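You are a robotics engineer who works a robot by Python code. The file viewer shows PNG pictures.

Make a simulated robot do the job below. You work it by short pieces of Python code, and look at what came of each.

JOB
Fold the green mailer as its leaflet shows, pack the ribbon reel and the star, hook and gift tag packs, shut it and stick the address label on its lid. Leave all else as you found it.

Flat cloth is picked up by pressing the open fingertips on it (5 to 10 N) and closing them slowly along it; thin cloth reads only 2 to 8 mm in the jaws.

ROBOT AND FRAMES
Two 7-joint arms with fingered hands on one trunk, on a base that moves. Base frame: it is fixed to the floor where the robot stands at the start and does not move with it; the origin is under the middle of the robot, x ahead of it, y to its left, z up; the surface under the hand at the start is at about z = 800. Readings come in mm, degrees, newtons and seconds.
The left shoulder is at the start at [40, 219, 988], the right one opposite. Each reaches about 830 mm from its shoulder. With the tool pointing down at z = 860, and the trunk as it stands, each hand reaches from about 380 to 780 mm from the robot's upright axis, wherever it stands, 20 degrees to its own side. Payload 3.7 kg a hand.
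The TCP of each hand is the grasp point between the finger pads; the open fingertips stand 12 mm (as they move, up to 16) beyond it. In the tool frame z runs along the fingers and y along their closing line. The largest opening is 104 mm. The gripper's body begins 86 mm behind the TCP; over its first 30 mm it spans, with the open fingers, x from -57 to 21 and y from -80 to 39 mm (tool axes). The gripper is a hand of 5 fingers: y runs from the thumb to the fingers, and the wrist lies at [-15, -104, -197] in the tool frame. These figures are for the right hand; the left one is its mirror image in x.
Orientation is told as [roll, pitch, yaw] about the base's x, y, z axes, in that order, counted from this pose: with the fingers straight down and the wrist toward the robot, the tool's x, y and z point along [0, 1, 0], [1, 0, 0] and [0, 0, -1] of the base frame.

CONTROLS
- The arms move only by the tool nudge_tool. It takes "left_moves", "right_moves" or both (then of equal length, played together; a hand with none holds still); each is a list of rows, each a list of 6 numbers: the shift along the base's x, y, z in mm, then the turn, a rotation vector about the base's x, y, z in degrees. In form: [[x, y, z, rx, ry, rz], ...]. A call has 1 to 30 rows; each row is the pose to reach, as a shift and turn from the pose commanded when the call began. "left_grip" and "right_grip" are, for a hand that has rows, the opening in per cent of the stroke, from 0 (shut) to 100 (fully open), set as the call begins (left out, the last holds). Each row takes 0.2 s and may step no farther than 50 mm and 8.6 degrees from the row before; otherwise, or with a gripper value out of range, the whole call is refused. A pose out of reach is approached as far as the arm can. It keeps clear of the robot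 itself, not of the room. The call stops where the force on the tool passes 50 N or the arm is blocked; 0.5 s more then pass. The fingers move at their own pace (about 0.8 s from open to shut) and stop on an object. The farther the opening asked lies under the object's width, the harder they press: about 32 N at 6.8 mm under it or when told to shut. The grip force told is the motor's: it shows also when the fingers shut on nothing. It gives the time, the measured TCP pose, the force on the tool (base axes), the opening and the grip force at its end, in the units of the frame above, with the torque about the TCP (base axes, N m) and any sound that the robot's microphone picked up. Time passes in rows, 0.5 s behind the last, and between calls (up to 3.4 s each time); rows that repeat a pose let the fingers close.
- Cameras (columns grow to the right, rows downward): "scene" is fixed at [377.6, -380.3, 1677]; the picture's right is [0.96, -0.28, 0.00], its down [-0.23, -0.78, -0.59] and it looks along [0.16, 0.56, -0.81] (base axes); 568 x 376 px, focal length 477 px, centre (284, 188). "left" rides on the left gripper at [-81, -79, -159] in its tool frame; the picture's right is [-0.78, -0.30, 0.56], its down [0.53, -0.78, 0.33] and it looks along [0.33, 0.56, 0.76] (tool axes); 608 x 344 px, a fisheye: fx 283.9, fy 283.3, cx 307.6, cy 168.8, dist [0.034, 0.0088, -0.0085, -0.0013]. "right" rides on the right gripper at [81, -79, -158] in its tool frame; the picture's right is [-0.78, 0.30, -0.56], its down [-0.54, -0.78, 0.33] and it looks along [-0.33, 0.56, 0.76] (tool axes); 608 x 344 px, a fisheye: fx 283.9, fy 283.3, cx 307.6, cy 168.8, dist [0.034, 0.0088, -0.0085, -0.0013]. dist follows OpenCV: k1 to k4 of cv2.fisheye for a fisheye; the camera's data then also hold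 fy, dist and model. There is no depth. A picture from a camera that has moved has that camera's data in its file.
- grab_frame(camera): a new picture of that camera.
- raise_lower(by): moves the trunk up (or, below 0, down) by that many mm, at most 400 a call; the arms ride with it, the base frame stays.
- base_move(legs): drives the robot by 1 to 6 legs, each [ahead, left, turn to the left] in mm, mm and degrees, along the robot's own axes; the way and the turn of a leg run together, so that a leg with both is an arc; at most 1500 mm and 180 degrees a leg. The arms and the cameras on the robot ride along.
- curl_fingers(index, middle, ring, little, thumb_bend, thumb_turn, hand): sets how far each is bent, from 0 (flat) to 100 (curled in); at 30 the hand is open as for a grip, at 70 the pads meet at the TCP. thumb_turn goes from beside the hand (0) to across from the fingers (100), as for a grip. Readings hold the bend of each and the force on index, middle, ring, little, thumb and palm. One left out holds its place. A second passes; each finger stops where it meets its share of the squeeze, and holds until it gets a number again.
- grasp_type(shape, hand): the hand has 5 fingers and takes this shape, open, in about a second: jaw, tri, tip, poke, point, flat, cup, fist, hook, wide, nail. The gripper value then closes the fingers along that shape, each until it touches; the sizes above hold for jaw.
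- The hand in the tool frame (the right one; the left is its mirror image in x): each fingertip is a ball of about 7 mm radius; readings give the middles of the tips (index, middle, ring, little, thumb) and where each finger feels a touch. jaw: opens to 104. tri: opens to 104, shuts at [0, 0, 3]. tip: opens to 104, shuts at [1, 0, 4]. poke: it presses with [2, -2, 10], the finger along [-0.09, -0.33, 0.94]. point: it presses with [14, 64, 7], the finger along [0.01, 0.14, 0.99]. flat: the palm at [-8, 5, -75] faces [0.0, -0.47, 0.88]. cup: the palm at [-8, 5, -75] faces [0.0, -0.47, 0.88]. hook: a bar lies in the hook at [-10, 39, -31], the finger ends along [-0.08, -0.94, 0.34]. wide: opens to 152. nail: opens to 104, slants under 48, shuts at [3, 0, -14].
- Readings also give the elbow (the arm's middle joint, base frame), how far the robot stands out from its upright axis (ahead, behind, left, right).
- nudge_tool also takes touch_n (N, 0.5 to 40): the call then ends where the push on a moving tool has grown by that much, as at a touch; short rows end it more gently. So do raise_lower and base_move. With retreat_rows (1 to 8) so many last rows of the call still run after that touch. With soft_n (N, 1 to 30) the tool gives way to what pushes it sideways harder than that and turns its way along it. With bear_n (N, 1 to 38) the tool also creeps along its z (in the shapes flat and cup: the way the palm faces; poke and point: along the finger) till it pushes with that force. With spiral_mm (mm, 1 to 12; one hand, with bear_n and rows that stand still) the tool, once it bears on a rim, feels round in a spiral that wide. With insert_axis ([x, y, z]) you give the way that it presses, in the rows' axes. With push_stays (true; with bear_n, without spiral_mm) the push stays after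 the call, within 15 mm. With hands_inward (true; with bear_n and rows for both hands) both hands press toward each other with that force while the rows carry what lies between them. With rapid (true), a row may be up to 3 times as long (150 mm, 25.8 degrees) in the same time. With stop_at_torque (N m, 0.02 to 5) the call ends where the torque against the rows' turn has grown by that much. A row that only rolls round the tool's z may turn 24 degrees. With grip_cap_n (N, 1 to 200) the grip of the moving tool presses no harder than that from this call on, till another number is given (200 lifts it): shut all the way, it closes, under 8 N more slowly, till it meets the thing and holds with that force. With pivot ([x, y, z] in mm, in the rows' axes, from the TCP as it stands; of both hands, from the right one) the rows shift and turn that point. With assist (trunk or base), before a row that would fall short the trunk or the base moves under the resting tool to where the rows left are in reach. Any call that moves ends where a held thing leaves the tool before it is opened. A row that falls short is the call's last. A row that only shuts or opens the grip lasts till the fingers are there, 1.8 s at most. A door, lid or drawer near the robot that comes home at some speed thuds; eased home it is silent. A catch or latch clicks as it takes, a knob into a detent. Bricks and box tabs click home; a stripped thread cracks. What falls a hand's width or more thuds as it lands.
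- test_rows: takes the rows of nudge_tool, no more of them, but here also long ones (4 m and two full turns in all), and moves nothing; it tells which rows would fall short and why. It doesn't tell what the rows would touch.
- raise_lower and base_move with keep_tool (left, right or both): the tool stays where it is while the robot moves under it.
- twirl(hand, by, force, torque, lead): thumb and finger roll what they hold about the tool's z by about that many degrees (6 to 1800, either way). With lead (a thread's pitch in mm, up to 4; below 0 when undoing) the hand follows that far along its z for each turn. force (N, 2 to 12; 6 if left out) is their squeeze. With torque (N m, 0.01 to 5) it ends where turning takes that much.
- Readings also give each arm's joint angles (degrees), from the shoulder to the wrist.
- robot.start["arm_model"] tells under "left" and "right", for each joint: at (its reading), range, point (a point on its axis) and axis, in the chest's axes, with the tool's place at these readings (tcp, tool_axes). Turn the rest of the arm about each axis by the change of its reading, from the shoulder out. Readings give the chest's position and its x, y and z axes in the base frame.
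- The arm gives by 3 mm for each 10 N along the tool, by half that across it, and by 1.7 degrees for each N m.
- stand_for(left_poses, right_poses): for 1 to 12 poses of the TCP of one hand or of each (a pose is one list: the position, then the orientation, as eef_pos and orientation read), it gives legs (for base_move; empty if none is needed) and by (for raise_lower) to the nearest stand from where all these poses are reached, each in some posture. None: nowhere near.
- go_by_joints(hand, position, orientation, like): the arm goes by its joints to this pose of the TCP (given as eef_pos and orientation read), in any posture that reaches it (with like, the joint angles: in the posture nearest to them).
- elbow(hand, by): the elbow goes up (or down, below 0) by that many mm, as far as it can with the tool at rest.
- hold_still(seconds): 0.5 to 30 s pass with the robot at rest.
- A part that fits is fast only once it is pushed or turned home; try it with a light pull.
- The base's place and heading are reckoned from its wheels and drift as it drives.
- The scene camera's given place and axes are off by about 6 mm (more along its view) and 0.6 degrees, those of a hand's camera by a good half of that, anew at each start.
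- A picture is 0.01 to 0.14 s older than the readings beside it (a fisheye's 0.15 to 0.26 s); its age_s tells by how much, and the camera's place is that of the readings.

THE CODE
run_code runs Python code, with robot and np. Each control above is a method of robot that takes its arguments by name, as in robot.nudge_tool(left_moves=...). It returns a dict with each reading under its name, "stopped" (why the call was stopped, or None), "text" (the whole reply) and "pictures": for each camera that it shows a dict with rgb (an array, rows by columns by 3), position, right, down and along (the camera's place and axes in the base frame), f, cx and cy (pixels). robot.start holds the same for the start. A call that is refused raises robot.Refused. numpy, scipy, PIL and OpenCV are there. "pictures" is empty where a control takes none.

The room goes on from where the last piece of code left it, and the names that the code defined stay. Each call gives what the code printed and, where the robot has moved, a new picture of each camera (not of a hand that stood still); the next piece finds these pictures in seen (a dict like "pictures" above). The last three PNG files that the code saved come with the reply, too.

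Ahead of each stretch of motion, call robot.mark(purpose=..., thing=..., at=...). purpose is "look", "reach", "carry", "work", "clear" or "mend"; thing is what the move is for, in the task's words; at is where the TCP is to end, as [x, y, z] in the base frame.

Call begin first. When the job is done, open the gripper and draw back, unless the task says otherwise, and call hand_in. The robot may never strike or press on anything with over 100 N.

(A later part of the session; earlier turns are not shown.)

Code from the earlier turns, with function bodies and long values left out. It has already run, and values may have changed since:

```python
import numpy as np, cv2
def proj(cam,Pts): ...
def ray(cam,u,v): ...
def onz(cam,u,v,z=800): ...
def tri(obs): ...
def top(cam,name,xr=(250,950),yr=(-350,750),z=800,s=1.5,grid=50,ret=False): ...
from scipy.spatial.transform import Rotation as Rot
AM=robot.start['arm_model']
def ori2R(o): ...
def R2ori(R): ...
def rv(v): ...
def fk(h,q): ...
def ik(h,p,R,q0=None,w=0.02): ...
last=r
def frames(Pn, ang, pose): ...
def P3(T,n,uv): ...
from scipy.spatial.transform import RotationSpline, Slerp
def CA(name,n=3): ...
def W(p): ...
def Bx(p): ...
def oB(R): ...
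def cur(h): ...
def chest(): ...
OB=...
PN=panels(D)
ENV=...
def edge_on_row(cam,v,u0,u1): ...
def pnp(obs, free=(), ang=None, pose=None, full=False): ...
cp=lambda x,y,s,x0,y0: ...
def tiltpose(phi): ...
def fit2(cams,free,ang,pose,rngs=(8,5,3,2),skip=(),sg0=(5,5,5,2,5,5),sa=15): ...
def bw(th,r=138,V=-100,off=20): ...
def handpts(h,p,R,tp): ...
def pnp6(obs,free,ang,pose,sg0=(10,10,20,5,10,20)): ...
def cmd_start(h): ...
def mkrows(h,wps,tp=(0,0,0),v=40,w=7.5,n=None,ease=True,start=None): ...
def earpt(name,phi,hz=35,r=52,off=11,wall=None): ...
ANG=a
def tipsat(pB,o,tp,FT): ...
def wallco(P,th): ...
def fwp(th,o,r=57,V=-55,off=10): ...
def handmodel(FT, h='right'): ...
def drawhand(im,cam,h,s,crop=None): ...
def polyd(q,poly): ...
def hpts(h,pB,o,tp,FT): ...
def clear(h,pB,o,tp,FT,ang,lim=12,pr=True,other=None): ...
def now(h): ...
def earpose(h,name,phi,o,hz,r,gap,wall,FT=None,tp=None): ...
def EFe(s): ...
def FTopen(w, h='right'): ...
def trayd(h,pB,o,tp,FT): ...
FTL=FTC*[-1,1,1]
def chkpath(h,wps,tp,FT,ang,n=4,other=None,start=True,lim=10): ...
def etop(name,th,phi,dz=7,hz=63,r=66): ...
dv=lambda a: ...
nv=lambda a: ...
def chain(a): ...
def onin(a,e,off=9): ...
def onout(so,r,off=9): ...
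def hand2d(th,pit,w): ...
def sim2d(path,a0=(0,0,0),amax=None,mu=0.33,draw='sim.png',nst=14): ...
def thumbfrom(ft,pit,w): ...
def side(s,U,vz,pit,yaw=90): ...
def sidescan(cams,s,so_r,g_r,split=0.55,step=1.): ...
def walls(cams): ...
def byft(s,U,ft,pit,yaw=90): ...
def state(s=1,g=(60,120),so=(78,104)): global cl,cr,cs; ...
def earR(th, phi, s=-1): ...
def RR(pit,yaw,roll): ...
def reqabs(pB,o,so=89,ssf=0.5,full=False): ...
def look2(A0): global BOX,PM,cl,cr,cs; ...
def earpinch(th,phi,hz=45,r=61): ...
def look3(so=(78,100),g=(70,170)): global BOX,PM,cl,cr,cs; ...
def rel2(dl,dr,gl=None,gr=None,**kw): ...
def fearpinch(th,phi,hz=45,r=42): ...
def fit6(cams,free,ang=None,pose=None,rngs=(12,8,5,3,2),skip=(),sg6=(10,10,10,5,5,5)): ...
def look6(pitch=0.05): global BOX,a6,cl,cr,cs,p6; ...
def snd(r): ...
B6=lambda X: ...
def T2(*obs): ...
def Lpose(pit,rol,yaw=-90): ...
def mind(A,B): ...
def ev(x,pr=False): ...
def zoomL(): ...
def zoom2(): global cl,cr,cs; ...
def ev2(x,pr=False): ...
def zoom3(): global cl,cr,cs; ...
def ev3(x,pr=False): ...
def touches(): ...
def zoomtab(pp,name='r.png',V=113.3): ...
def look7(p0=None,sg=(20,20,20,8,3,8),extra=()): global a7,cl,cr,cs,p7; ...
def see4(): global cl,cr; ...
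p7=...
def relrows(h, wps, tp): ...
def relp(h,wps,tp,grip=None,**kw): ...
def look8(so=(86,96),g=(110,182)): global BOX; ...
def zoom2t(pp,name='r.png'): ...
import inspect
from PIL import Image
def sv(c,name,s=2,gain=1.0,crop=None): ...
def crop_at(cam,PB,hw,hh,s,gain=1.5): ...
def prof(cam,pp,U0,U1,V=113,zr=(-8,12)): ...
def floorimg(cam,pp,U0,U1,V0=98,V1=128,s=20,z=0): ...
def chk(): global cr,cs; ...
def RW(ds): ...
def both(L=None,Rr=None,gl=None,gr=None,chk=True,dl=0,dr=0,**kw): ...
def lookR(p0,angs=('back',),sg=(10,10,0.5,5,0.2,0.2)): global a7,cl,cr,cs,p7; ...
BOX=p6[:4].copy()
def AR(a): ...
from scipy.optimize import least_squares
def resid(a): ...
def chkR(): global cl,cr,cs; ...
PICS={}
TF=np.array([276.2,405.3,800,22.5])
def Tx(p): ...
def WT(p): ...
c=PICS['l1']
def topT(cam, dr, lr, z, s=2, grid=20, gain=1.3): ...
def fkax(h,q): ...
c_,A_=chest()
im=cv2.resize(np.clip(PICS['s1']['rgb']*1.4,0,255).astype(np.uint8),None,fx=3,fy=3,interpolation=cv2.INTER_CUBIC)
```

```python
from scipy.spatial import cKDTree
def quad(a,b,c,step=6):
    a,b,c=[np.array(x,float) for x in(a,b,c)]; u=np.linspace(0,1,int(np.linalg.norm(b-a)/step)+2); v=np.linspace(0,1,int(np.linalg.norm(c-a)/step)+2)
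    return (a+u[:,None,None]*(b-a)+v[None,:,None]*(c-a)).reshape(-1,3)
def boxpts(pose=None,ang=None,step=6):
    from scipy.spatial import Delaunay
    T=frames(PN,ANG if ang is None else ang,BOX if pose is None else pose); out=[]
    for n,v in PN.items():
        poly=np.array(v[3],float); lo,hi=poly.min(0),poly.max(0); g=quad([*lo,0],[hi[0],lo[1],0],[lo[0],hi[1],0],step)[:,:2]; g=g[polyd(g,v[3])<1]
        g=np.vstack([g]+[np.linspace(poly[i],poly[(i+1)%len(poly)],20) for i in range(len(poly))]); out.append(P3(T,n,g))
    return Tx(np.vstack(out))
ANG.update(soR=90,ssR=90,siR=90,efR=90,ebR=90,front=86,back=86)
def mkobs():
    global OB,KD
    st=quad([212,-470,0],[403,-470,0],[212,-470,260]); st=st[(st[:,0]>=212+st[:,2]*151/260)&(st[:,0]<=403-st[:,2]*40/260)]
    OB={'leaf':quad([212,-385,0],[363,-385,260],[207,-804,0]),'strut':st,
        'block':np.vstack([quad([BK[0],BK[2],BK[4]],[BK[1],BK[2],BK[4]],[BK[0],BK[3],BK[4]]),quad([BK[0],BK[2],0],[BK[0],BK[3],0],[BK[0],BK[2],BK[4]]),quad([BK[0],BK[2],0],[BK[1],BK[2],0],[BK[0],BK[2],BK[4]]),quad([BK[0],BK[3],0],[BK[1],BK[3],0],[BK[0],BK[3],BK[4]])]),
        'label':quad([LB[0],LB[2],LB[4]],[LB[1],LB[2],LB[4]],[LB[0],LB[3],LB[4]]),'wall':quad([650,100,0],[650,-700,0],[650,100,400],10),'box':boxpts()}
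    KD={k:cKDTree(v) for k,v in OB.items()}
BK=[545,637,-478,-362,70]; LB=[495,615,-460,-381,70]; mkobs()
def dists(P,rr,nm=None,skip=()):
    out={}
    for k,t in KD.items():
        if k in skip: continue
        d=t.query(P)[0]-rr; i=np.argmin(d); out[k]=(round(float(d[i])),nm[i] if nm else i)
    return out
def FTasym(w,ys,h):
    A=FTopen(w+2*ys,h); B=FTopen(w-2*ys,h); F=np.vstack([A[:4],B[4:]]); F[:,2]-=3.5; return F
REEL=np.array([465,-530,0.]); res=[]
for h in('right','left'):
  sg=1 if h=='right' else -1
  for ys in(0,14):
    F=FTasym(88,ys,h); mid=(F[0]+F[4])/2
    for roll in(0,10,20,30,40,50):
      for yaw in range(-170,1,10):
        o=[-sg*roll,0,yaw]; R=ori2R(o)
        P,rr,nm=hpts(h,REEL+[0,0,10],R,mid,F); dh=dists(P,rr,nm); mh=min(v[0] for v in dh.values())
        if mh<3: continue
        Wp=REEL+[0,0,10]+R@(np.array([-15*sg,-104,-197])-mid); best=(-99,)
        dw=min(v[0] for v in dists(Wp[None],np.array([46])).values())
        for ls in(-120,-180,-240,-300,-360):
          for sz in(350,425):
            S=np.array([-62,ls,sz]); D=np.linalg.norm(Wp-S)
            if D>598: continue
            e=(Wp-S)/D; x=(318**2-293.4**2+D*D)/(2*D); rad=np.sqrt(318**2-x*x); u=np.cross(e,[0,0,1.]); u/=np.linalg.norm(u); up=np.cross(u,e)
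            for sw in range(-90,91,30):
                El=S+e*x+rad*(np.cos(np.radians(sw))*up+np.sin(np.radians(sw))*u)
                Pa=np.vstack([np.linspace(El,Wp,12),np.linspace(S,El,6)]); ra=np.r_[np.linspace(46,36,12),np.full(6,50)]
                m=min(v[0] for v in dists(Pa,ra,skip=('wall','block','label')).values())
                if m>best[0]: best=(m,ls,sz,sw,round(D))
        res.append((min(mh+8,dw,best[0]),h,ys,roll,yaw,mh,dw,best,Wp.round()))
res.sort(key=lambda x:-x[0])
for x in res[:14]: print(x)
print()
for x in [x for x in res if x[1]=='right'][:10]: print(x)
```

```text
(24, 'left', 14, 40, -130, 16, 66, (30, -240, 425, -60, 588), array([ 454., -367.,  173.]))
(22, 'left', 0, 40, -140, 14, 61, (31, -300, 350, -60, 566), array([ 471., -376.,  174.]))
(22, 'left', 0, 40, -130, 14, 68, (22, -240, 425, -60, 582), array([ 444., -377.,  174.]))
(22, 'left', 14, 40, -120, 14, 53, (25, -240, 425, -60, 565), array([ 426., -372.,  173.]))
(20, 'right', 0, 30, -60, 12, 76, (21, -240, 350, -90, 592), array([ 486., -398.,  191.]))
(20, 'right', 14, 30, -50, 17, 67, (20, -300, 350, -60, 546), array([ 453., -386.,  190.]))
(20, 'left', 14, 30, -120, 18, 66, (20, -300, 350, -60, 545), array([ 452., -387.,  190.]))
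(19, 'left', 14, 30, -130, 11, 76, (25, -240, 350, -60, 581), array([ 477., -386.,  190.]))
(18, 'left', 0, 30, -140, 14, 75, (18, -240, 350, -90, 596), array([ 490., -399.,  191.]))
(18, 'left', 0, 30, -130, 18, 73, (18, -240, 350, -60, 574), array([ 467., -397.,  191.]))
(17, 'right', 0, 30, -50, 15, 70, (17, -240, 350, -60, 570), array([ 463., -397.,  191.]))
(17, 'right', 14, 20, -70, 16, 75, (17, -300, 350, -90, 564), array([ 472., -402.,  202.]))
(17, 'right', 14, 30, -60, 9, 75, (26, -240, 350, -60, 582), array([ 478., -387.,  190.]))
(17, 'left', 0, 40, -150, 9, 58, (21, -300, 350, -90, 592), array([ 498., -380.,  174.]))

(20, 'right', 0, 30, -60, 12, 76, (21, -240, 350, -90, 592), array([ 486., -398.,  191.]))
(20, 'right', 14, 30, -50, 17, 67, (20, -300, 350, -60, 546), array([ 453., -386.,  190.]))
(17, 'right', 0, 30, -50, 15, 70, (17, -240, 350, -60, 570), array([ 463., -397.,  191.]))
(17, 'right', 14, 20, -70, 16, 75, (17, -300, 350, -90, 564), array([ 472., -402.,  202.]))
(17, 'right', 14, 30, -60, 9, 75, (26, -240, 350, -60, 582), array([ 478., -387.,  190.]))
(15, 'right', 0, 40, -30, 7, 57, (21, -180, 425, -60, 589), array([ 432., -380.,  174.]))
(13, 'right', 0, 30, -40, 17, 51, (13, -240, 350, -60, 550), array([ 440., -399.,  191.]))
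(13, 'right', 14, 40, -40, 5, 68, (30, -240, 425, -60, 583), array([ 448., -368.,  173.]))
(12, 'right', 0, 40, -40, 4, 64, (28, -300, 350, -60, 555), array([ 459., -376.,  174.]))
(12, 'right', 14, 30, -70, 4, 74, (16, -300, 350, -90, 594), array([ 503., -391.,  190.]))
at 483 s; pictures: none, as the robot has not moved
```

```python
def iksw(h,stand,pT,R,sw,q0=None,tp=(0,0,0),tries=6):
    A=rv([0,0,stand[2]]); c=np.array([stand[0],stand[1],stand[3]],float); m=AM[h]; rg=np.array(m['range'])
    R=ori2R(R) if np.ndim(R)==1 else R; p=A.T@(np.array(pT,float)-R@np.array(tp,float)-c); Rc=A.T@R; sg=1 if h=='right' else -1
    S=np.array(m['point'][1]); Wp=p+Rc@[-15*sg,-104,-197]; D=np.linalg.norm(Wp-S); e=(Wp-S)/D; u=np.cross(e,[0,0,1.]); u/=np.linalg.norm(u); up=np.cross(u,e)
    des=np.cos(np.radians(sw))*up+np.sin(np.radians(sw))*u; nrm=np.cross(e,des)
    def f(q):
        a,B,pts=fk(h,q); v=pts[3]-S; v=v-e*(v@e)
        return np.r_[a-p,3*Rot.from_matrix(B@Rc.T).as_rotvec(degrees=True),0.05*np.degrees(np.arctan2(v@nrm,v@des))]
    best=None; rng=np.random.default_rng(0)
    for k in range(tries):
        g=np.array(q0,float) if (q0 is not None and k==0) else np.array([50,40,-70,70,rng.uniform(-140,140),rng.uniform(-80,80),rng.uniform(-140,140)])
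        s=least_squares(f,np.clip(g,rg[:,0]+4,rg[:,1]-4),bounds=(rg[:,0]+3,rg[:,1]-3),max_nfev=60); sc=s.cost+1e-4*np.sum(np.abs(s.x[4:]))
        if best is None or sc<best[0]: best=(sc,s.x,np.linalg.norm(f(s.x)[:6]),f(s.x)[6]*20)
        if q0 is not None and best[2]<0.5: break
    return best[1],best[2],D,best[3]
def armpts(h,stand,q):
    A=rv([0,0,stand[2]]); c=np.array([stand[0],stand[1],stand[3]],float); pts=c+fk(h,q)[2]@A.T
    P=np.vstack([np.linspace(pts[1],pts[2],3),np.linspace(pts[2],pts[3],6),np.linspace(pts[3],pts[4],4),np.linspace(pts[4],pts[5],9),pts[5:6]])
    return P,np.r_[np.full(9,52),np.full(4,46),np.linspace(40,34,9),46],['up']*9+['elb']*4+['fore']*9+['wr'],pts
def ev(h,stand,pT,o,tp,FT,sw,q0=None,lim=45,lab=''):
    q,e,D,ds=iksw(h,stand,pT,o,sw,q0,tp); P,rr,nm,pts=armpts(h,stand,q); P2,r2,n2=hpts(h,pT,o,tp,FT)
    da=dists(P,rr,nm); dh=dists(P2,r2,n2)
    print(lab,'q',q.round().astype(int),'e %.0f D %.0f dsw %.0f'%(e,D,ds),'elb',pts[3].round().astype(int),{k:v for k,v in da.items() if v[0]<lim},{k:v for k,v in dh.items() if v[0]<lim-15})
    return q
BOXs=BOX.copy(); print(Tx(BOX[:3]))
BOX=np.r_[WT([115,5,3]),29.7]; mkobs(); BOXn=BOX.copy()
F=FTasym(88,0,'left'); mid=(F[0]+F[4])/2; Fs=FTasym(115,0,'left')
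for hd in(-55,-70):
  for ls in(-200,-260):
    sh_=rv([0,0,hd])@[38,220,0]; stand=(-285,ls-sh_[1],hd,400); print('stand',np.round(stand),'shoulder d',round(-285+sh_[0]))
    ev('left',stand,REEL+[0,0,10],[35,0,-128],mid,F,-60,lab='reel')
    ev('left',stand,[568,-264,13],[0,0,-13],(0,0,0),Fs,-40,lab='star')
    ev('left',stand,Tx(W([5,40,10])),[35,0,7],mid,F,-60,lab='put reel')
    ev('left',stand,Tx(W([5,40,10])),[35,0,-20],mid,F,-60,lab='put reel')
    ev('left',stand,Tx(W([-10,-35,13])),[0,0,-83],(0,0,0),Fs,-60,lab='put star')
BOX=BOXs
```

```text
[ 93.8 -84.3   3. ]
stand [-285. -295.  -55.  400.] shoulder d -83
reel q [  68   43 -108   21   -7   52   37] e 0 D 607 dsw 0 elb [ 210 -270  305] {'leaf': (12, 'fore')} {'strut': (22, 'palmI'), 'label': (20, 'T1')}
star q [  81   64 -134   40  123  -19   14] e 0 D 587 dsw -0 elb [ 228 -160  363] {} {'wall': (4, 'L2')}
put reel q [  51  108 -144  134   -5  -82  129] e 0 D 276 dsw 62 elb [120  38 444] {} {'box': (-5, 'cam')}
put reel q [  30   98 -144  130  -34  -88  135] e 0 D 294 dsw 96 elb [156   5 424] {} {'box': (1, 'I3')}
put star q [  76  144 -134  109  -34   38   64] e 0 D 387 dsw 16 elb [-63 112 446] {'box': (42, 'wr')} {'box': (3, 'M2')}
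stand [-285. -355.  -55.  400.] shoulder d -83
reel q [  68   55 -106   37   -8   48   34] e 0 D 591 dsw 0 elb [ 223 -265  324] {'leaf': (14, 'fore')} {'strut': (22, 'palmI'), 'label': (20, 'T1')}
star q [  78   70 -131   40  134  -19   -2] e 0 D 588 dsw 0 elb [ 222 -187  363] {} {'wall': (4, 'L2')}
put reel q [  42  109 -144  127  -12  -73  138] e 0 D 310 dsw 74 elb [121 -27 461] {} {'box': (-5, 'cam')}
put reel q [  20   96 -144  121  -38  -87  148] e 0 D 336 dsw 107 elb [162 -62 414] {} {'box': (1, 'I3')}
put star q [  76  144 -135   98  -26   47   53] e 0 D 432 dsw 20 elb [-63  52 448] {'box': (42, 'wr')} {'box': (3, 'M2')}
stand [-285. -240.  -70.  400.] shoulder d -65
reel q [ 62  63 -99  37  -8  43  38] e 0 D 592 dsw 0 elb [ 238 -240  323] {'leaf': (24, 'fore')} {'strut': (22, 'palmI'), 'label': (20, 'T1')}
star q [  83   82 -136   50  107  -17   30] e 0 D 571 dsw 0 elb [ 245 -145  380] {} {'wall': (4, 'L2')}
put reel q [  32   94 -144  135    0  -87  161] e 0 D 270 dsw 99 elb [224 -75 401] {'box': (15, 'elb')} {'box': (-5, 'cam')}
put reel q [-63  83 -62 131 153 101 -30] e 0 D 290 dsw 119 elb [211 -51 367] {'box': (9, 'elb')} {'box': (1, 'I3')}
put star q [  16  102 -144  111   77   69  -22] e 0 D 378 dsw 103 elb [215 -65 450] {'box': (14, 'fore')} {'box': (3, 'M2')}
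stand [-285. -300.  -70.  400.] shoulder d -65
reel q [ 54  73 -91  47  -9  42  35] e 0 D 576 dsw -0 elb [ 243 -245  335] {'leaf': (22, 'fore')} {'strut': (22, 'palmI'), 'label': (20, 'T1')}
star q [  52   88 -105   49  121  -15   12] e 0 D 571 dsw -0 elb [ 237 -171  380] {} {'wall': (4, 'L2')}
put reel q [  21   92 -144  128   -6  -80  169] e 6 D 304 dsw 112 elb [ 226 -138  397] {'box': (21, 'elb')} {'box': (-5, 'cam')}
put reel q [-63  80 -71 122 148  98 -21] e 0 D 332 dsw 125 elb [202 -97 362] {'box': (15, 'elb')} {'box': (1, 'I3')}
put star q [-63  89 -80 100  82  88 -21] e 0 D 424 dsw 123 elb [ 223 -133  387] {'box': (-9, 'elb')} {'box': (3, 'M2')}
at 483 s; pictures: none, as the robot has not moved
```

```python
robot.mark(purpose='carry',thing='green mailer (slide it clear of the table edge and of the way to the far items)',at=(cur('left')[0]+rv([0,0,22.5])@[20,70,0]).round().tolist())
dB=np.array([30,69,0]); pr=np.array([-0.8,2.2,-6])
rows=RW([pr*0.5,pr]+[pr+dB*s for s in (0.08,0.27,0.5,0.73,0.92,1)])
r=both(rows,None); snd(r)
pg=np.r_[BOX[:2]+(rv([0,0,BOX[3]])@(dB*0.96))[:2],803,BOX[3],0,0]
lookR(pg,('back',),sg=(15,15,0.5,6,0.2,0.2)); print(p7,Tx(p7[:3]),ANG['back'])
```

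```text
t 485.6 stopped: None | chest z 1198.4 base [-106.8, 198.4, 21.8]
  left tcpB [ 12.  112.2  10.8] oB [ -0.1  -3.5 -69.6] FB [-1.8 -2.5 12.7] w 0.0 ff [0.1, 0.0, 0.0, 0.1, 0.7, 0.0] q [ 70  36 -96  84  88 -32 -20] elb [-173.  455.  301.]
  >> left_touch [None, None, None, None, [0.4, -35.9, -67.3]]
  >> left joints allow a turn about the tool's z of [80.0, 0.0]
SOUND: [] []
n [28, 42, 44] med 0.41 [388.6 400.4 798.3  28.9  -1.7  -0.1] {'back': 83.6}
[388.6 400.4 798.3  28.9  -1.7  -0.1] [102.  -47.5  -1.7] 83.6475702509438
at 486 s; pictures: scene, left, s.png, l.png, r.png
```

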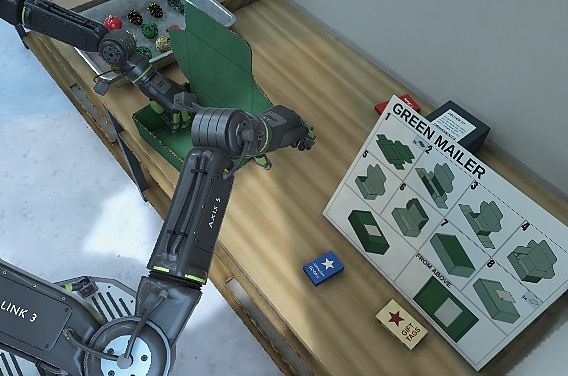

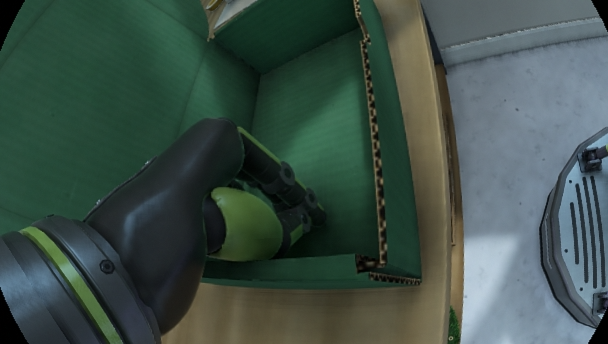

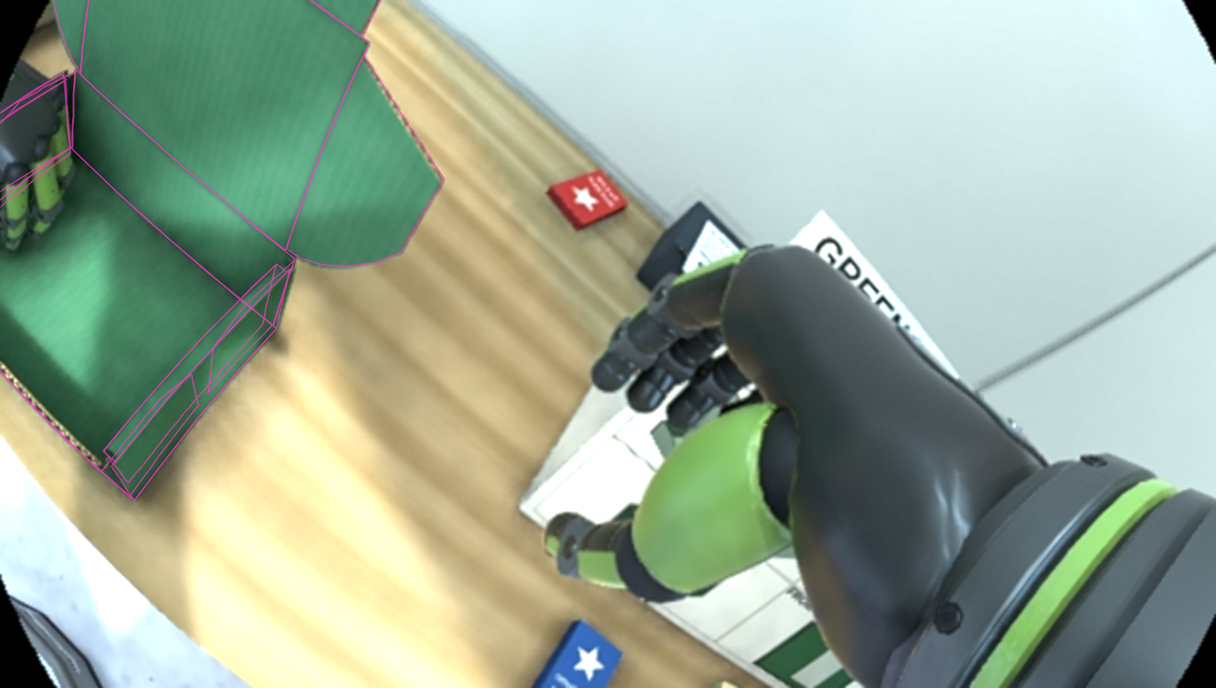

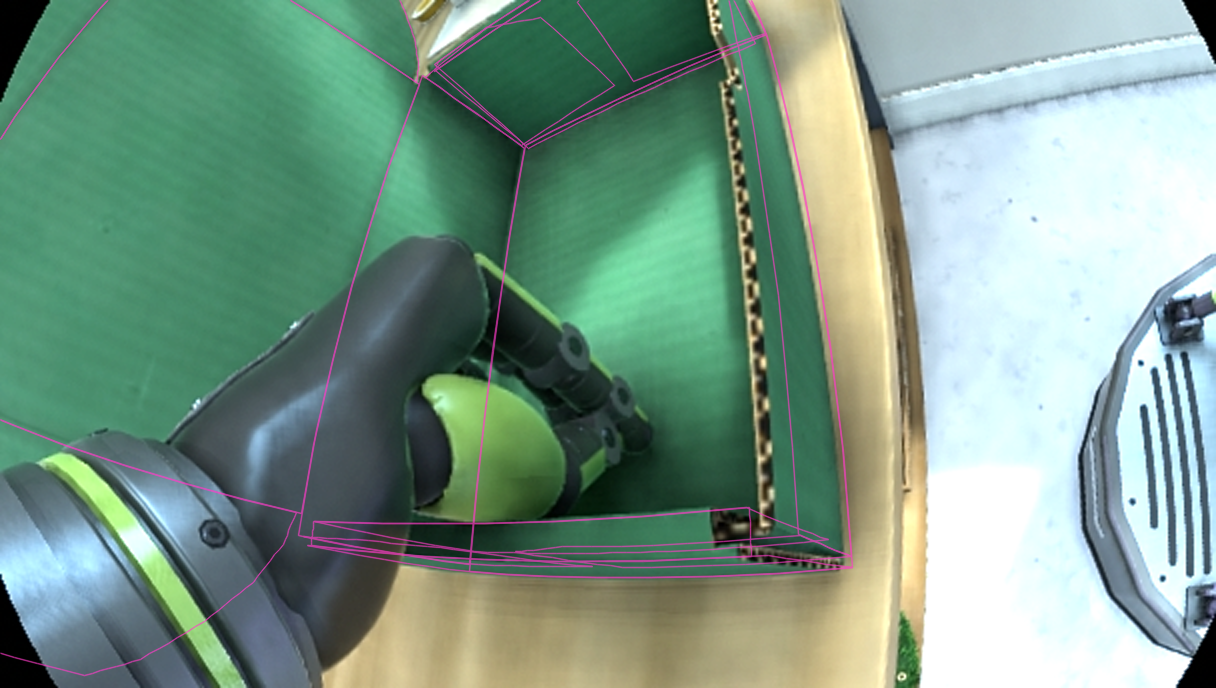

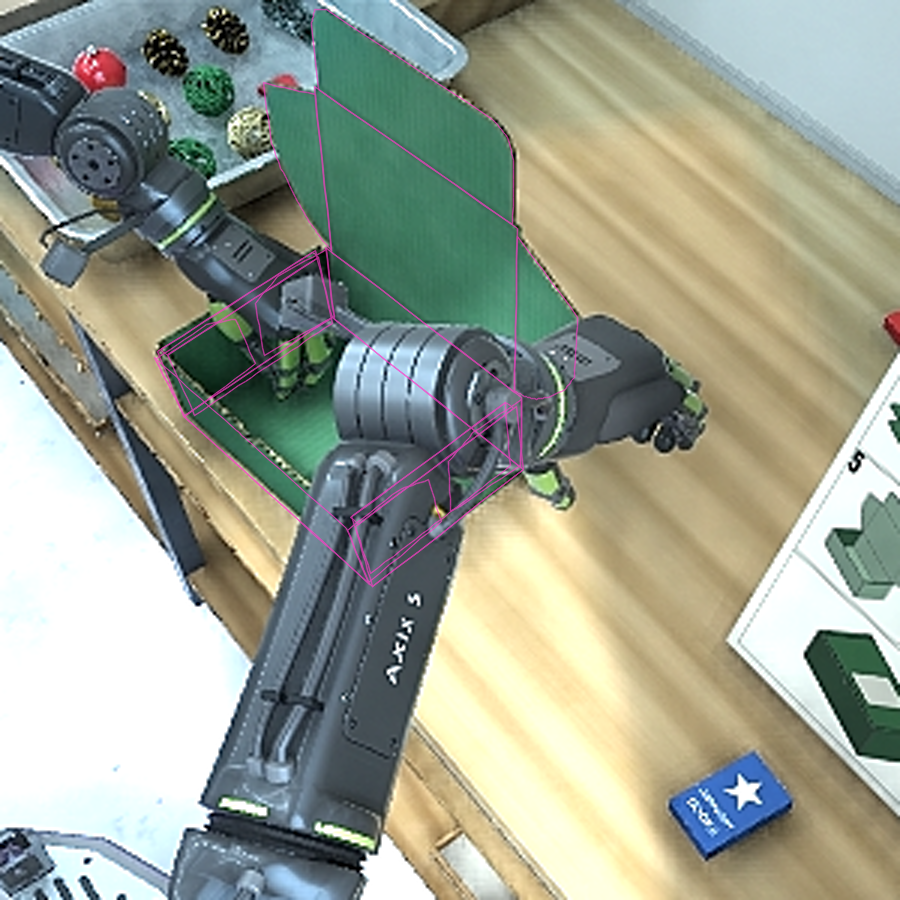

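```python
BOX=np.array([388.6,400.4,803,28.9]); p_,R_=cur('left'); print(Bx(p_),oB(R_))
def oT(R): return R2ori(rv([0,0,-22.5])@R)
def RT(o): return rv([0,0,22.5])@ori2R(o)
def wT(wps): return [(Bx(WT(p)),rv([0,0,-BOX[3]])@RT(o)) for p,o in wps]
def stT(h):
    p,R=cur(h); b=last['robot x, y, heading']; print(h,'T',Tx(p).round(1),oT(R).round(1),'elb',Tx(last[h+'_elbow']).round(),'base',Tx([b[0],b[1],800])[:2].round(),round(b[2]-22.5,1),'chest',last['chest position'][2]-800)
def stand():
    c=Tx(last['chest position']); A=np.array(last['chest axes']); return (c[0],c[1],np.degrees(np.arctan2(A[0,1],A[0,0]))-22.5,c[2])
rows=RW([(0.5,4,0),(2,14,0),(3,25,0),(3.5,31,0),(4,28,5),(4,18,20),(4,8,50),(2,-5,90),(-3,-25,125)])
r=both(rows,None); snd(r); stT('left'); stT('right')
pg=np.r_[BOX[:2]+(rv([0,0,BOX[3]])@[2,30,0])[:2],803,BOX[3],0,0]
ANG['back']=86; lookR(pg,('back',),sg=(15,15,0.05,6,0.02,0.02)); print(p7,Tx(p7[:3]),ANG['back'])
```

```text
[-2.  76.7 10.8] [ -0.1  -3.5 -68.7]
t 487.8 stopped: None | chest z 1201.2 base [-106.8, 198.4, 21.8]
  left tcpB [ -8.9  54.6 128.8] oB [  0.   -2.8 -68.8] FB [ 0.4  0.5 -0.1] w 0.0 ff [0.0, 0.0, 0.0, 0.1, 0.0, 0.1] q [ 83  38 -94  94  88 -42  -6] elb [-179.  424.  365.]
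  >> left joints allow a turn about the tool's z of [140.0, -180.0]
SOUND: [] []
left T [ 87.    5.7 131.8] [ -0.   -2.8 -62.4] elb [-123.  354.  368.] base [-433.  -45.] -0.7 chest 401.20000000000005
right T [ 130.  -332.7  228.6] [ 0.9 -9.9 12.1] elb [-243. -527.  318.] base [-433.  -45.] -0.7 chest 401.20000000000005
n [26, 37, 38] med 0.37 [374.6 429.8 803.   28.3  -0.    0. ] {'back': 85.1}
[374.6 429.8 803.   28.3  -0.    0. ] [100.3 -15.    3. ] 85.11018696417578
at 488 s; pictures: scene, left, s.png, l.png, r.png
```

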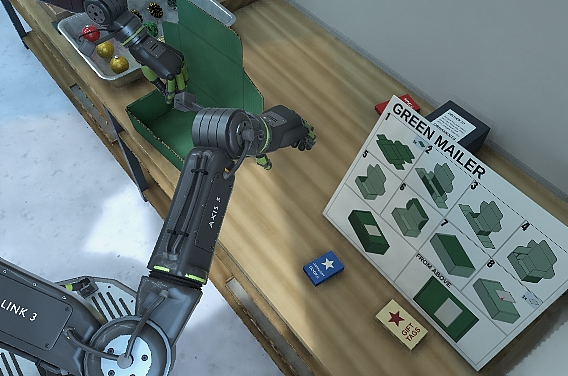

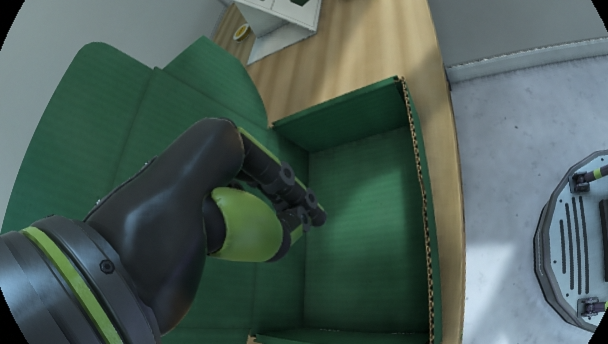

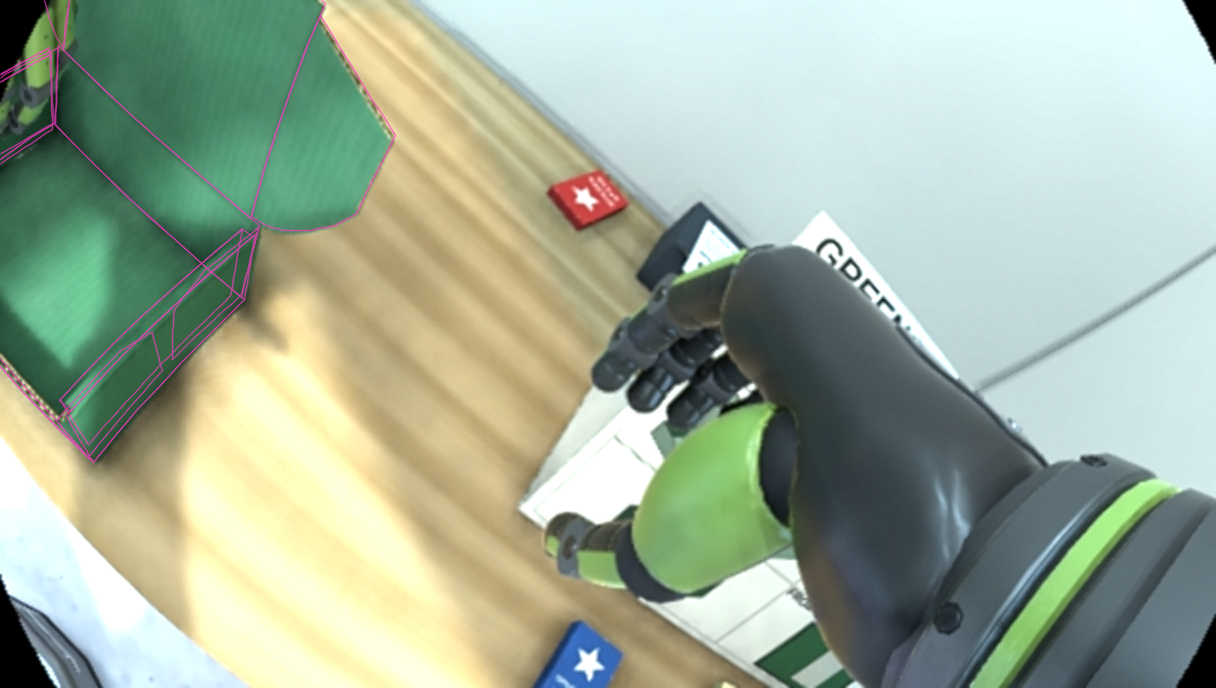

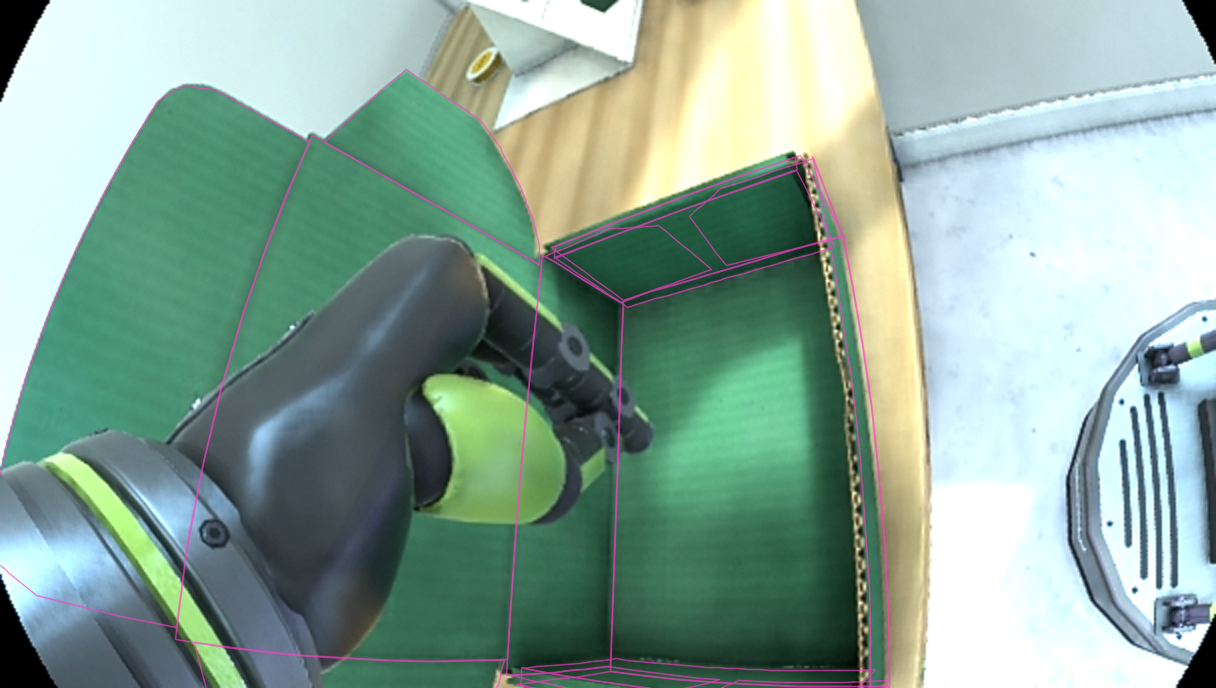

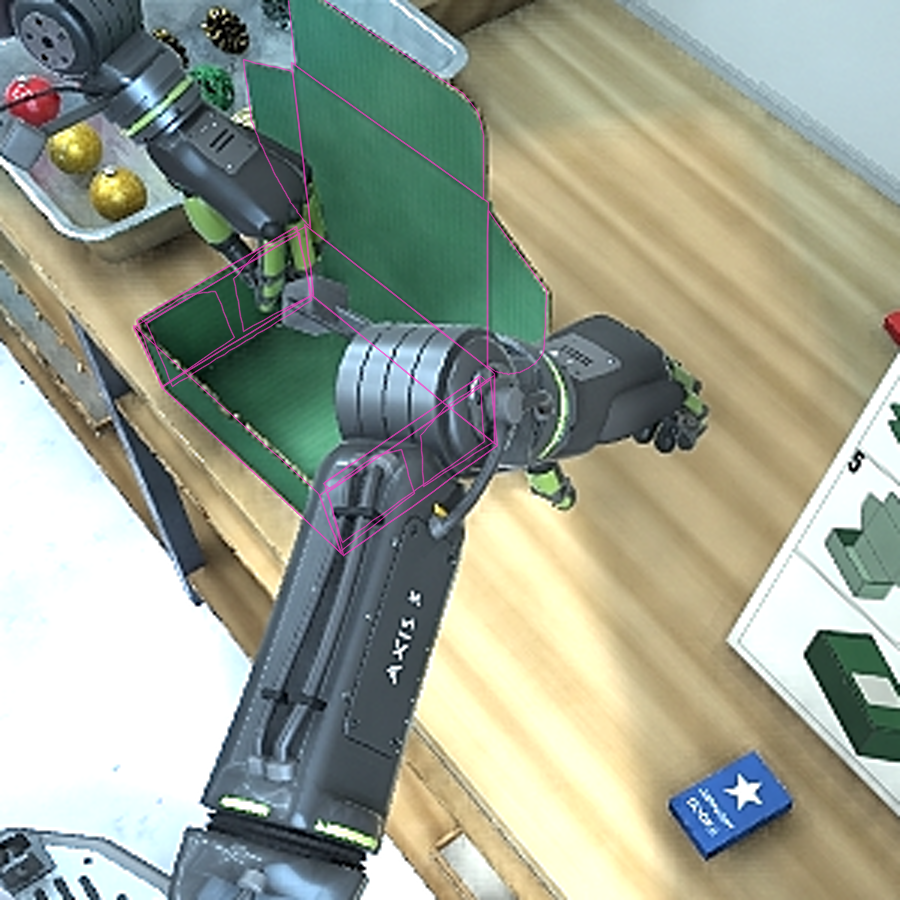

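```python
p6=p7.copy(); BOX=p6[:4].copy(); ANG['front']=88
PICS['l2']=CA('left',10); c=PICS['l2']
sv(c,'l.png',9,1.4,(200,0,330,80))
Image.fromarray(np.hstack([topT(c,(380,560),(-620,-440),z,s=3.2,gain=1.6) for z in (0,16)])).save('r.png'); print(Tx(c['position']))
```

```text
[-27.4  43.3 286.2]
at 488 s; pictures: l.png, r.png
```

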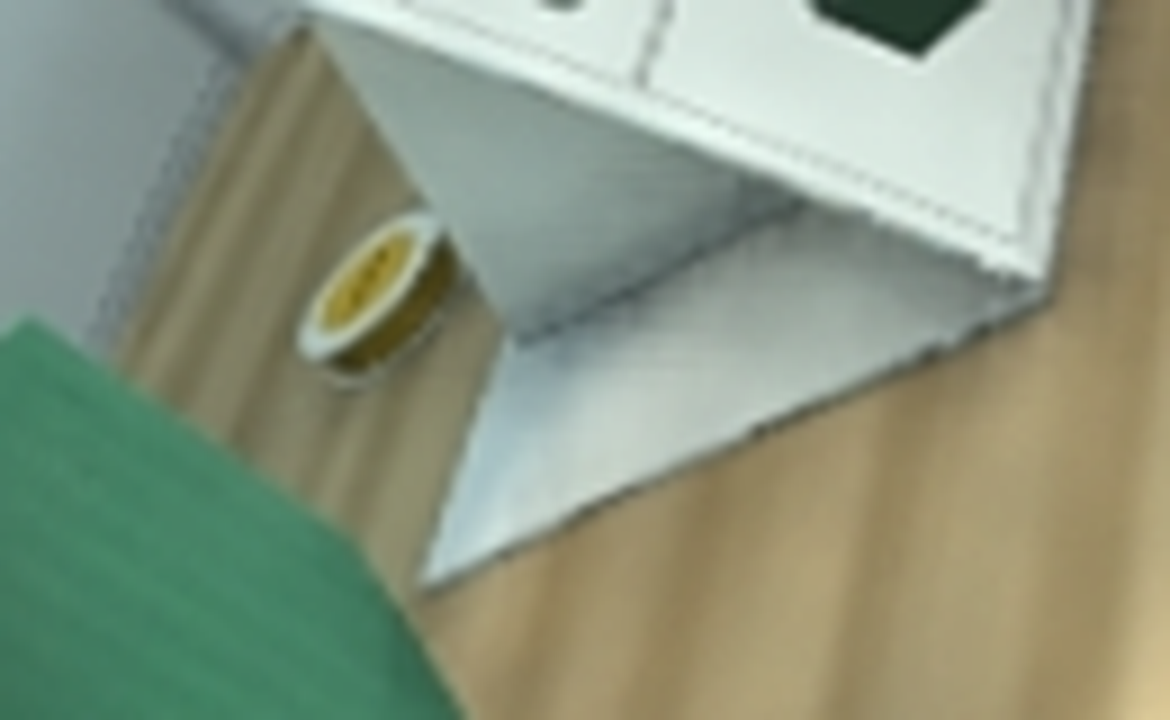

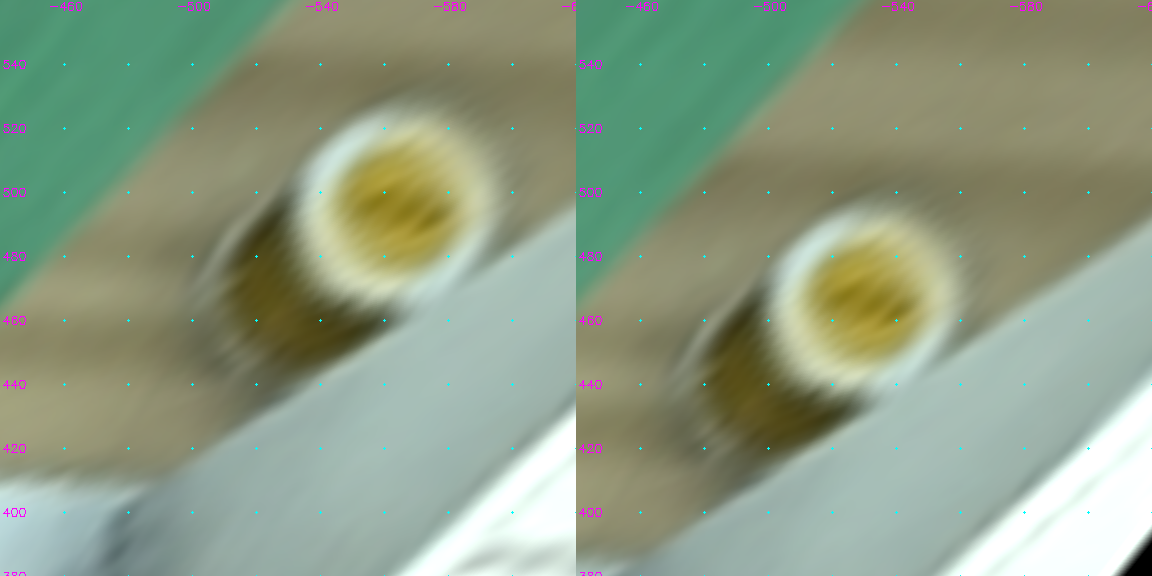

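```python
def onplaneT(cam,u,v,axis,val):
    d=ray(cam,u,v)@rv([0,0,22.5]); p=Tx(cam['position']); return p+d*(val-p[axis])/d[axis]
for x,y in [(515,345),(440,225),(312,22)]: print(onplaneT(c,200+(x+.5)/9-.5,(y+.5)/9-.5,1,-475).round())
print('plate corner',onplaneT(c,200+420/9,590/9,2,1).round(), onplaneT(c,200+1045/9,290/9,2,1).round())
for x,y in [(900,163),(1050,135),(1200,108)]: print('wall foot',onplaneT(c,x/2,y/2,2,-800).round())
for x,y in [(1068,480),(1085,600),(1130,335),(1100,390)]: print('base rim z=-600',onplaneT(c,x/2,y/2,2,-600).round(), 'z=-750',onplaneT(c,x/2,y/2,2,-750).round())
print(last['stands out'])
```

```text
[ 400. -475.    2.]
[ 387. -475.   45.]
[ 366. -475.  112.]
plate corner [ 405. -384.    1.] [ 214. -387.    1.]
wall foot [  55. -835. -800.]
wall foot [-303. -829. -800.]
wall foot [-692. -837. -800.]
base rim z=-600 [-162.  -76. -600.] z=-750 [-184.  -96. -750.]
base rim z=-600 [-183.   93. -600.] z=-750 [-209.  101. -750.]
base rim z=-600 [-289. -277. -600.] z=-750 [-333. -332. -750.]
base rim z=-600 [-225. -200. -600.] z=-750 [-259. -241. -750.]
[626.0, 315.0, 462.0, 561.0]
at 488 s; pictures: none, as the robot has not moved
```

```python
def mkobs():
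    global OB,KD
    st=quad([212,-473,0],[405,-473,0],[212,-473,260]); st=st[(st[:,0]>=212+st[:,2]*151/260)&(st[:,0]<=405-st[:,2]*0.32)]
    OB={'leaf':quad([212,-385,0],[363,-385,260],[207,-804,0]),'strut':st,
        'block':np.vstack([quad([BK[0],BK[2],BK[4]],[BK[1],BK[2],BK[4]],[BK[0],BK[3],BK[4]]),quad([BK[0],BK[2],0],[BK[0],BK[3],0],[BK[0],BK[2],BK[4]]),quad([BK[0],BK[2],0],[BK[1],BK[2],0],[BK[0],BK[2],BK[4]]),quad([BK[0],BK[3],0],[BK[1],BK[3],0],[BK[0],BK[3],BK[4]])]),
        'label':quad([LB[0],LB[2],LB[4]],[LB[1],LB[2],LB[4]],[LB[0],LB[3],LB[4]]),'wall':np.vstack([quad([654,100,0],[654,-830,0],[654,100,500],10),quad([-900,-830,-200],[654,-830,-200],[-900,-830,600],15)]),'box':boxpts(),
        'tray':quad([19,221,65],[427,231,65],[19,520,65],10)}
    KD={k:cKDTree(v) for k,v in OB.items()}
mkobs()
def sim(h,steps,FT,tp=(0,0,0),q=None,n=4,lim=45,pr_all=False):
    q=np.array(last[h+'_joint angles'] if q is None else q,float); sg=1 if h=='right' else -1
    for (s0,p0,o0),(s1,p1,o1) in zip(steps[:-1],steps[1:]):
        sl=Slerp([0,1],Rot.from_matrix(np.array([ori2R(o0),ori2R(o1)]))); worst={}; emax=0; Ds=[]
        for t in np.linspace(0,1,n+1)[1:]:
            s=np.array(s0)*(1-t)+np.array(s1)*t; p=np.array(p0)*(1-t)+np.array(p1)*t; R=sl(t).as_matrix()
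            A=rv([0,0,s[2]]); c=np.array([s[0],s[1],s[3]])
            q,e=ik(h,A.T@(p-R@np.array(tp,float)-c),A.T@R,q); emax=max(emax,e)
            P,rr,nm,pts=armpts(h,s,q); P2,r2,n2=hpts(h,p,R,tp,FT); Ds.append(np.linalg.norm(pts[5]-pts[1]))
            for dd,L_ in((dists(P,rr,nm),lim),(dists(P2,r2,n2),lim-15)):
                for k,v in dd.items():
                    kk=k+('A' if L_==lim else 'H')
                    if v[0]<L_ and(kk not in worst or v[0]<worst[kk][0]): worst[kk]=v
        print(np.round(p1).astype(int),np.round(o1).astype(int),'q',q.round().astype(int),'e%.0f D%.0f'%(emax,Ds[-1]),'elb',pts[3].round().astype(int),worst)
    return q
s0=stand(); s1=(s0[0],s0[1],-70,400); sC=(-287,-250,-70,400); REEL=np.array([463,-530,0.])
F=FTasym(78,0,'left'); p_,R_=cur('left')
o1=[10,0,-105]; P1=np.array([100,-60,170])
steps=[(s0,Tx(p_),oT(R_)),(s0,P1,o1),(s1,P1,o1),(sC,P1+[146,-205,0],o1),(sC,[360,-330,130],[30,0,-120]),(sC,[440,-420,100],[35,0,-128]),(sC,[455,-510,70],[35,0,-128]),(sC,[463,-530,40],[35,0,-128]),(sC,[463,-530,12],[35,0,-128])]
q=sim('left',steps,F,n=6)
```

```text
[100 -60 170] [  10    0 -105] q [ 82  21 -84  74 109 -62 -62] e0 D512 elb [-85 267 364] {}
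[100 -60 170] [  10    0 -105] q [ 82 136 -96 124 117 -49 -64] e0 D324 elb [-63 276 427] {}
[ 246 -265  170] [  10    0 -105] q [ 83 136 -96 122 117 -49 -65] e0 D329 elb [ 79  69 426] {'boxA': (19, 'wr'), 'boxH': (-8, 'T2')}
[ 360 -330  130] [  30    0 -120] q [  99  120 -111  101  119  -43  -97] e0 D418 elb [149  18 372] {'boxA': (4, 'elb'), 'leafH': (8, 'L1')}
[ 440 -420  100] [  35    0 -128] q [ 113   96 -136   73  148  -41 -127] e0 D515 elb [224 -92 381] {'boxA': (4, 'elb'), 'leafH': (8, 'palmL'), 'strutH': (26, 'I2')}
[ 455 -510   70] [  35    0 -128] q [  75   77 -107   57  164  -38 -134] e0 D556 elb [ 246 -189  372] {'boxA': (38, 'up'), 'strutH': (15, 'I1'), 'labelH': (6, 'T3'), 'leafA': (34, 'fore')}
[ 463 -530   40] [  35    0 -128] q [  63   69  -95   45  164  -41 -136] e0 D578 elb [ 243 -222  341] {'leafA': (23, 'fore'), 'strutH': (26, 'palmI'), 'labelH': (11, 'T3')}
[ 463 -530   12] [  35    0 -128] q [  56   65  -88   39  164  -43 -139] e0 D588 elb [ 237 -234  318] {'leafA': (24, 'fore'), 'labelH': (19, 'T1'), 'strutH': (27, 'palmI')}
at 488 s; pictures: none, as the robot has not moved
```

```python
res=[]; mid=(F[0]+F[4])/2
for hd,lb,cz in((-70,-250,400),(-70,-310,400),(-70,-310,350),(-80,-270,400)):
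  st=(-287,lb,hd,cz)
  for roll,yaw in((30,-120),(30,-130),(35,-115),(35,-128),(40,-120),(40,-132),(45,-125)):
    P2,r2,n2=hpts('left',REEL+[0,0,10],[roll,0,yaw],mid,F); mh=min(v[0] for v in dists(P2,r2,n2).values())
    for sw in(-75,-50,-25,0):
        q,e,D,ds=iksw('left',st,REEL+[0,0,10],[roll,0,yaw],sw,[60,65,-95,45,150,-43,-130],mid,tries=1)
        if e>1 or abs(ds)>8: continue
        P,rr,nm,pts=armpts('left',st,q); da=dists(P,rr,nm); ma=min(v[0] for v in da.values())
        res.append((min(ma,mh+5),ma,mh,hd,lb,cz,roll,yaw,sw,round(D),q.round().astype(int).tolist()))
res.sort(key=lambda x:-x[0])
for x in [x for x in res if x[-1][4]<157][:16]: print(x)
```

```text
(29, 34, 24, -70, -310, 350, 35, -128, -75, 556, [34, 79, -55, 57, 148, -43, -129])
(28, 28, 24, -70, -250, 400, 35, -128, -75, 588, [50, 65, -74, 39, 153, -44, -135])
(28, 28, 24, -80, -270, 400, 35, -128, -75, 570, [-4, 75, -19, 50, 151, -43, -136])
(26, 26, 24, -70, -310, 400, 35, -128, -75, 573, [32, 73, -55, 48, 151, -44, -137])
(26, 27, 21, -70, -310, 350, 30, -130, -75, 571, [48, 76, -69, 49, 147, -52, -127])
(25, 35, 20, -70, -310, 400, 40, -132, -75, 574, [27, 72, -51, 48, 156, -45, -147])
(25, 43, 20, -70, -310, 350, 40, -132, -75, 556, [26, 79, -48, 57, 153, -44, -140])
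(25, 37, 20, -80, -270, 400, 40, -132, -75, 571, [-8, 74, -15, 49, 156, -44, -147])
(24, 24, 27, -70, -310, 350, 30, -120, -75, 550, [38, 80, -60, 59, 141, -40, -114])
(23, 27, 18, -70, -250, 400, 40, -120, -75, 562, [41, 70, -67, 54, 152, -26, -131])
(23, 24, 18, -70, -310, 400, 40, -120, -75, 547, [15, 75, -40, 61, 151, -28, -134])
(23, 30, 18, -70, -310, 350, 40, -120, -75, 528, [7, 81, -31, 68, 145, -28, -124])
(23, 25, 18, -80, -270, 400, 40, -120, -75, 544, [-23, 74, -1, 62, 151, -27, -133])
(20, 20, 25, -70, -310, 350, 35, -115, -75, 528, [17, 82, -40, 68, 136, -28, -109])
(20, 20, 21, -80, -270, 400, 30, -130, -75, 584, [13, 75, -35, 42, 149, -52, -133])
(19, 19, 21, -70, -310, 400, 30, -130, -75, 587, [42, 70, -65, 40, 149, -53, -134])
at 488 s; pictures: none, as the robot has not moved
```

```python
s0=stand(); print(s0)
Ar=rv([0,0,s0[2]]); qr=np.array(last['right_joint angles']); FRo=FTopen(46)
for pr_,o,sw in (([370,-110,190],[0,-35,60],150),([380,-130,170],[0,-40,55],160)):
    pT=np.array([s0[0],s0[1],0])+Ar@pr_; q,e,D,ds=iksw('right',s0,pT,[o[0],o[1],o[2]+s0[2]],sw,qr,tries=1); print(q.round(),e,D,ds)
    PL,rl,nl,_=armpts('left',s0,last['left_joint angles']); HL=hpts('left',Tx(cur('left')[0]),oT(cur('left')[1]),(0,0,0),FTL); LL=(np.vstack([PL,HL[0]]),np.r_[rl,HL[1]],nl+HL[2])
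    for t in np.linspace(0,1,6):
        qq=qr*(1-t)+q*t; P,rr,nm,pts=armpts('right',s0,qq); a,B,_=fk('right',qq); c=np.array([s0[0],s0[1],s0[3]]); H=hpts('right',c+Ar@a,Ar@B,(0,0,0),FRo)
        allP=np.vstack([P,H[0]]); allr=np.r_[rr,H[1]]
        print('  ',(c+Ar@a).round(),'elb',pts[3].round(),'rmax %.0f'%np.max(np.linalg.norm(allP[:,:2]-c[:2],axis=1)+allr),'left %.0f'%mind((allP,allr,nm+H[2]),LL)[0],{k:v[0] for k,v in dists(allP,allr).items() if v[0]<60})
sC=(-287,-290,-70,400); s1=(s0[0],s0[1],-70,400); s2=(-380,-290,-70,400)
p_,R_=cur('left'); o1=[12,0,-105]; P1=np.array([100,-50,220])
steps=[(s0,Tx(p_),oT(R_)),(s0,P1,o1),(s1,P1,o1),(s2,P1+[53,-245,0],o1),(sC,P1+[146,-245,0],o1),(sC,[410,-300,225],[25,0,-115]),(sC,[465,-400,190],[35,0,-125]),(sC,[465,-515,110],[35,0,-128]),(sC,[463,-530,50],[35,0,-128]),(sC,[463,-530,12],[35,0,-128])]
q=sim('left',steps,F,n=6)
```

```text
(np.float64(-427.5103619318032), np.float64(-43.294462012348056), np.float64(-0.7656205123955822), np.float64(401.20000000000005))
[ -0.  27.   3. 134.  76. -67. -31.] 3.850200518194e-13 277.6083193861471 3.4699691499262352e-15
   [ 130. -335.  232.] elb [-238. -530.  319.] rmax 686 left 276 {}
   [  94. -261.  206.] elb [-237. -510.  273.] rmax 625 left 203 {}
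   [  53. -207.  192.] elb [-251. -488.  225.] rmax 568 left 143 {}
   [  12. -172.  188.] elb [-280. -465.  182.] rmax 517 left 122 {}
   [ -25. -157.  189.] elb [-322. -439.  145.] rmax 474 left 131 {}
   [ -59. -158.  190.] elb [-374. -411.  120.] rmax 451 left 152 {}
[ -6.  16.  11. 131.  77. -69. -43.] 4.562394918616905e-06 291.2757784810672 -1.3260650354605896e-05
   [ 130. -335.  232.] elb [-238. -530.  319.] rmax 686 left 276 {}
   [  96. -251.  205.] elb [-234. -503.  263.] rmax 623 left 193 {}
   [  55. -193.  191.] elb [-250. -471.  206.] rmax 566 left 130 {}
   [  17. -163.  185.] elb [-287. -436.  156.] rmax 519 left 112 {}
   [ -17. -160.  180.] elb [-341. -398.  118.] rmax 483 left 129 {}
   [ -49. -178.  170.] elb [-406. -357.   98.] rmax 458 left 165 {}
[100 -50 220] [  12    0 -105] q [ 87  24 -82  77 110 -65 -60] e0 D502 elb [-87 281 389] {}
[100 -50 220] [  12    0 -105] q [ 89 140 -87 125 116 -61 -60] e0 D318 elb [-82 286 404] {}
[ 153 -295  220] [  12    0 -105] q [ 90 139 -87 124 116 -61 -61] e0 D324 elb [-32  38 403] {}
[ 246 -295  220] [  12    0 -105] q [ 90 139 -87 124 116 -61 -61] e0 D324 elb [ 61  38 403] {}
[ 410 -300  225] [  25    0 -115] q [ 98 121 -91  88 120 -68 -92] e0 D466 elb [145 -18 381] {'leafH': (23, 'R2'), 'boxA': (39, 'elb')}
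[ 465 -400  190] [  35    0 -125] q [ 105  105 -107   73  129  -58 -112] e0 D513 elb [203 -88 379] {'boxA': (25, 'up'), 'leafH': (19, 'I1')}
[ 465 -515  110] [  35    0 -128] q [  95   83 -123   61  160  -42 -131] e0 D546 elb [ 244 -196  395] {'boxA': (28, 'up'), 'leafH': (29, 'palmI'), 'leafA': (44, 'wr')}
[ 463 -530   50] [  35    0 -128] q [  61   77  -93   53  164  -41 -137] e0 D564 elb [ 244 -224  355] {'leafA': (21, 'fore'), 'labelH': (17, 'T2')}
[ 463 -530   12] [  35    0 -128] q [  49   71  -81   46  164  -42 -141] e0 D577 elb [ 239 -237  325] {'leafA': (21, 'fore'), 'labelH': (19, 'T1'), 'strutH': (27, 'palmI')}
at 488 s; pictures: none, as the robot has not moved
```

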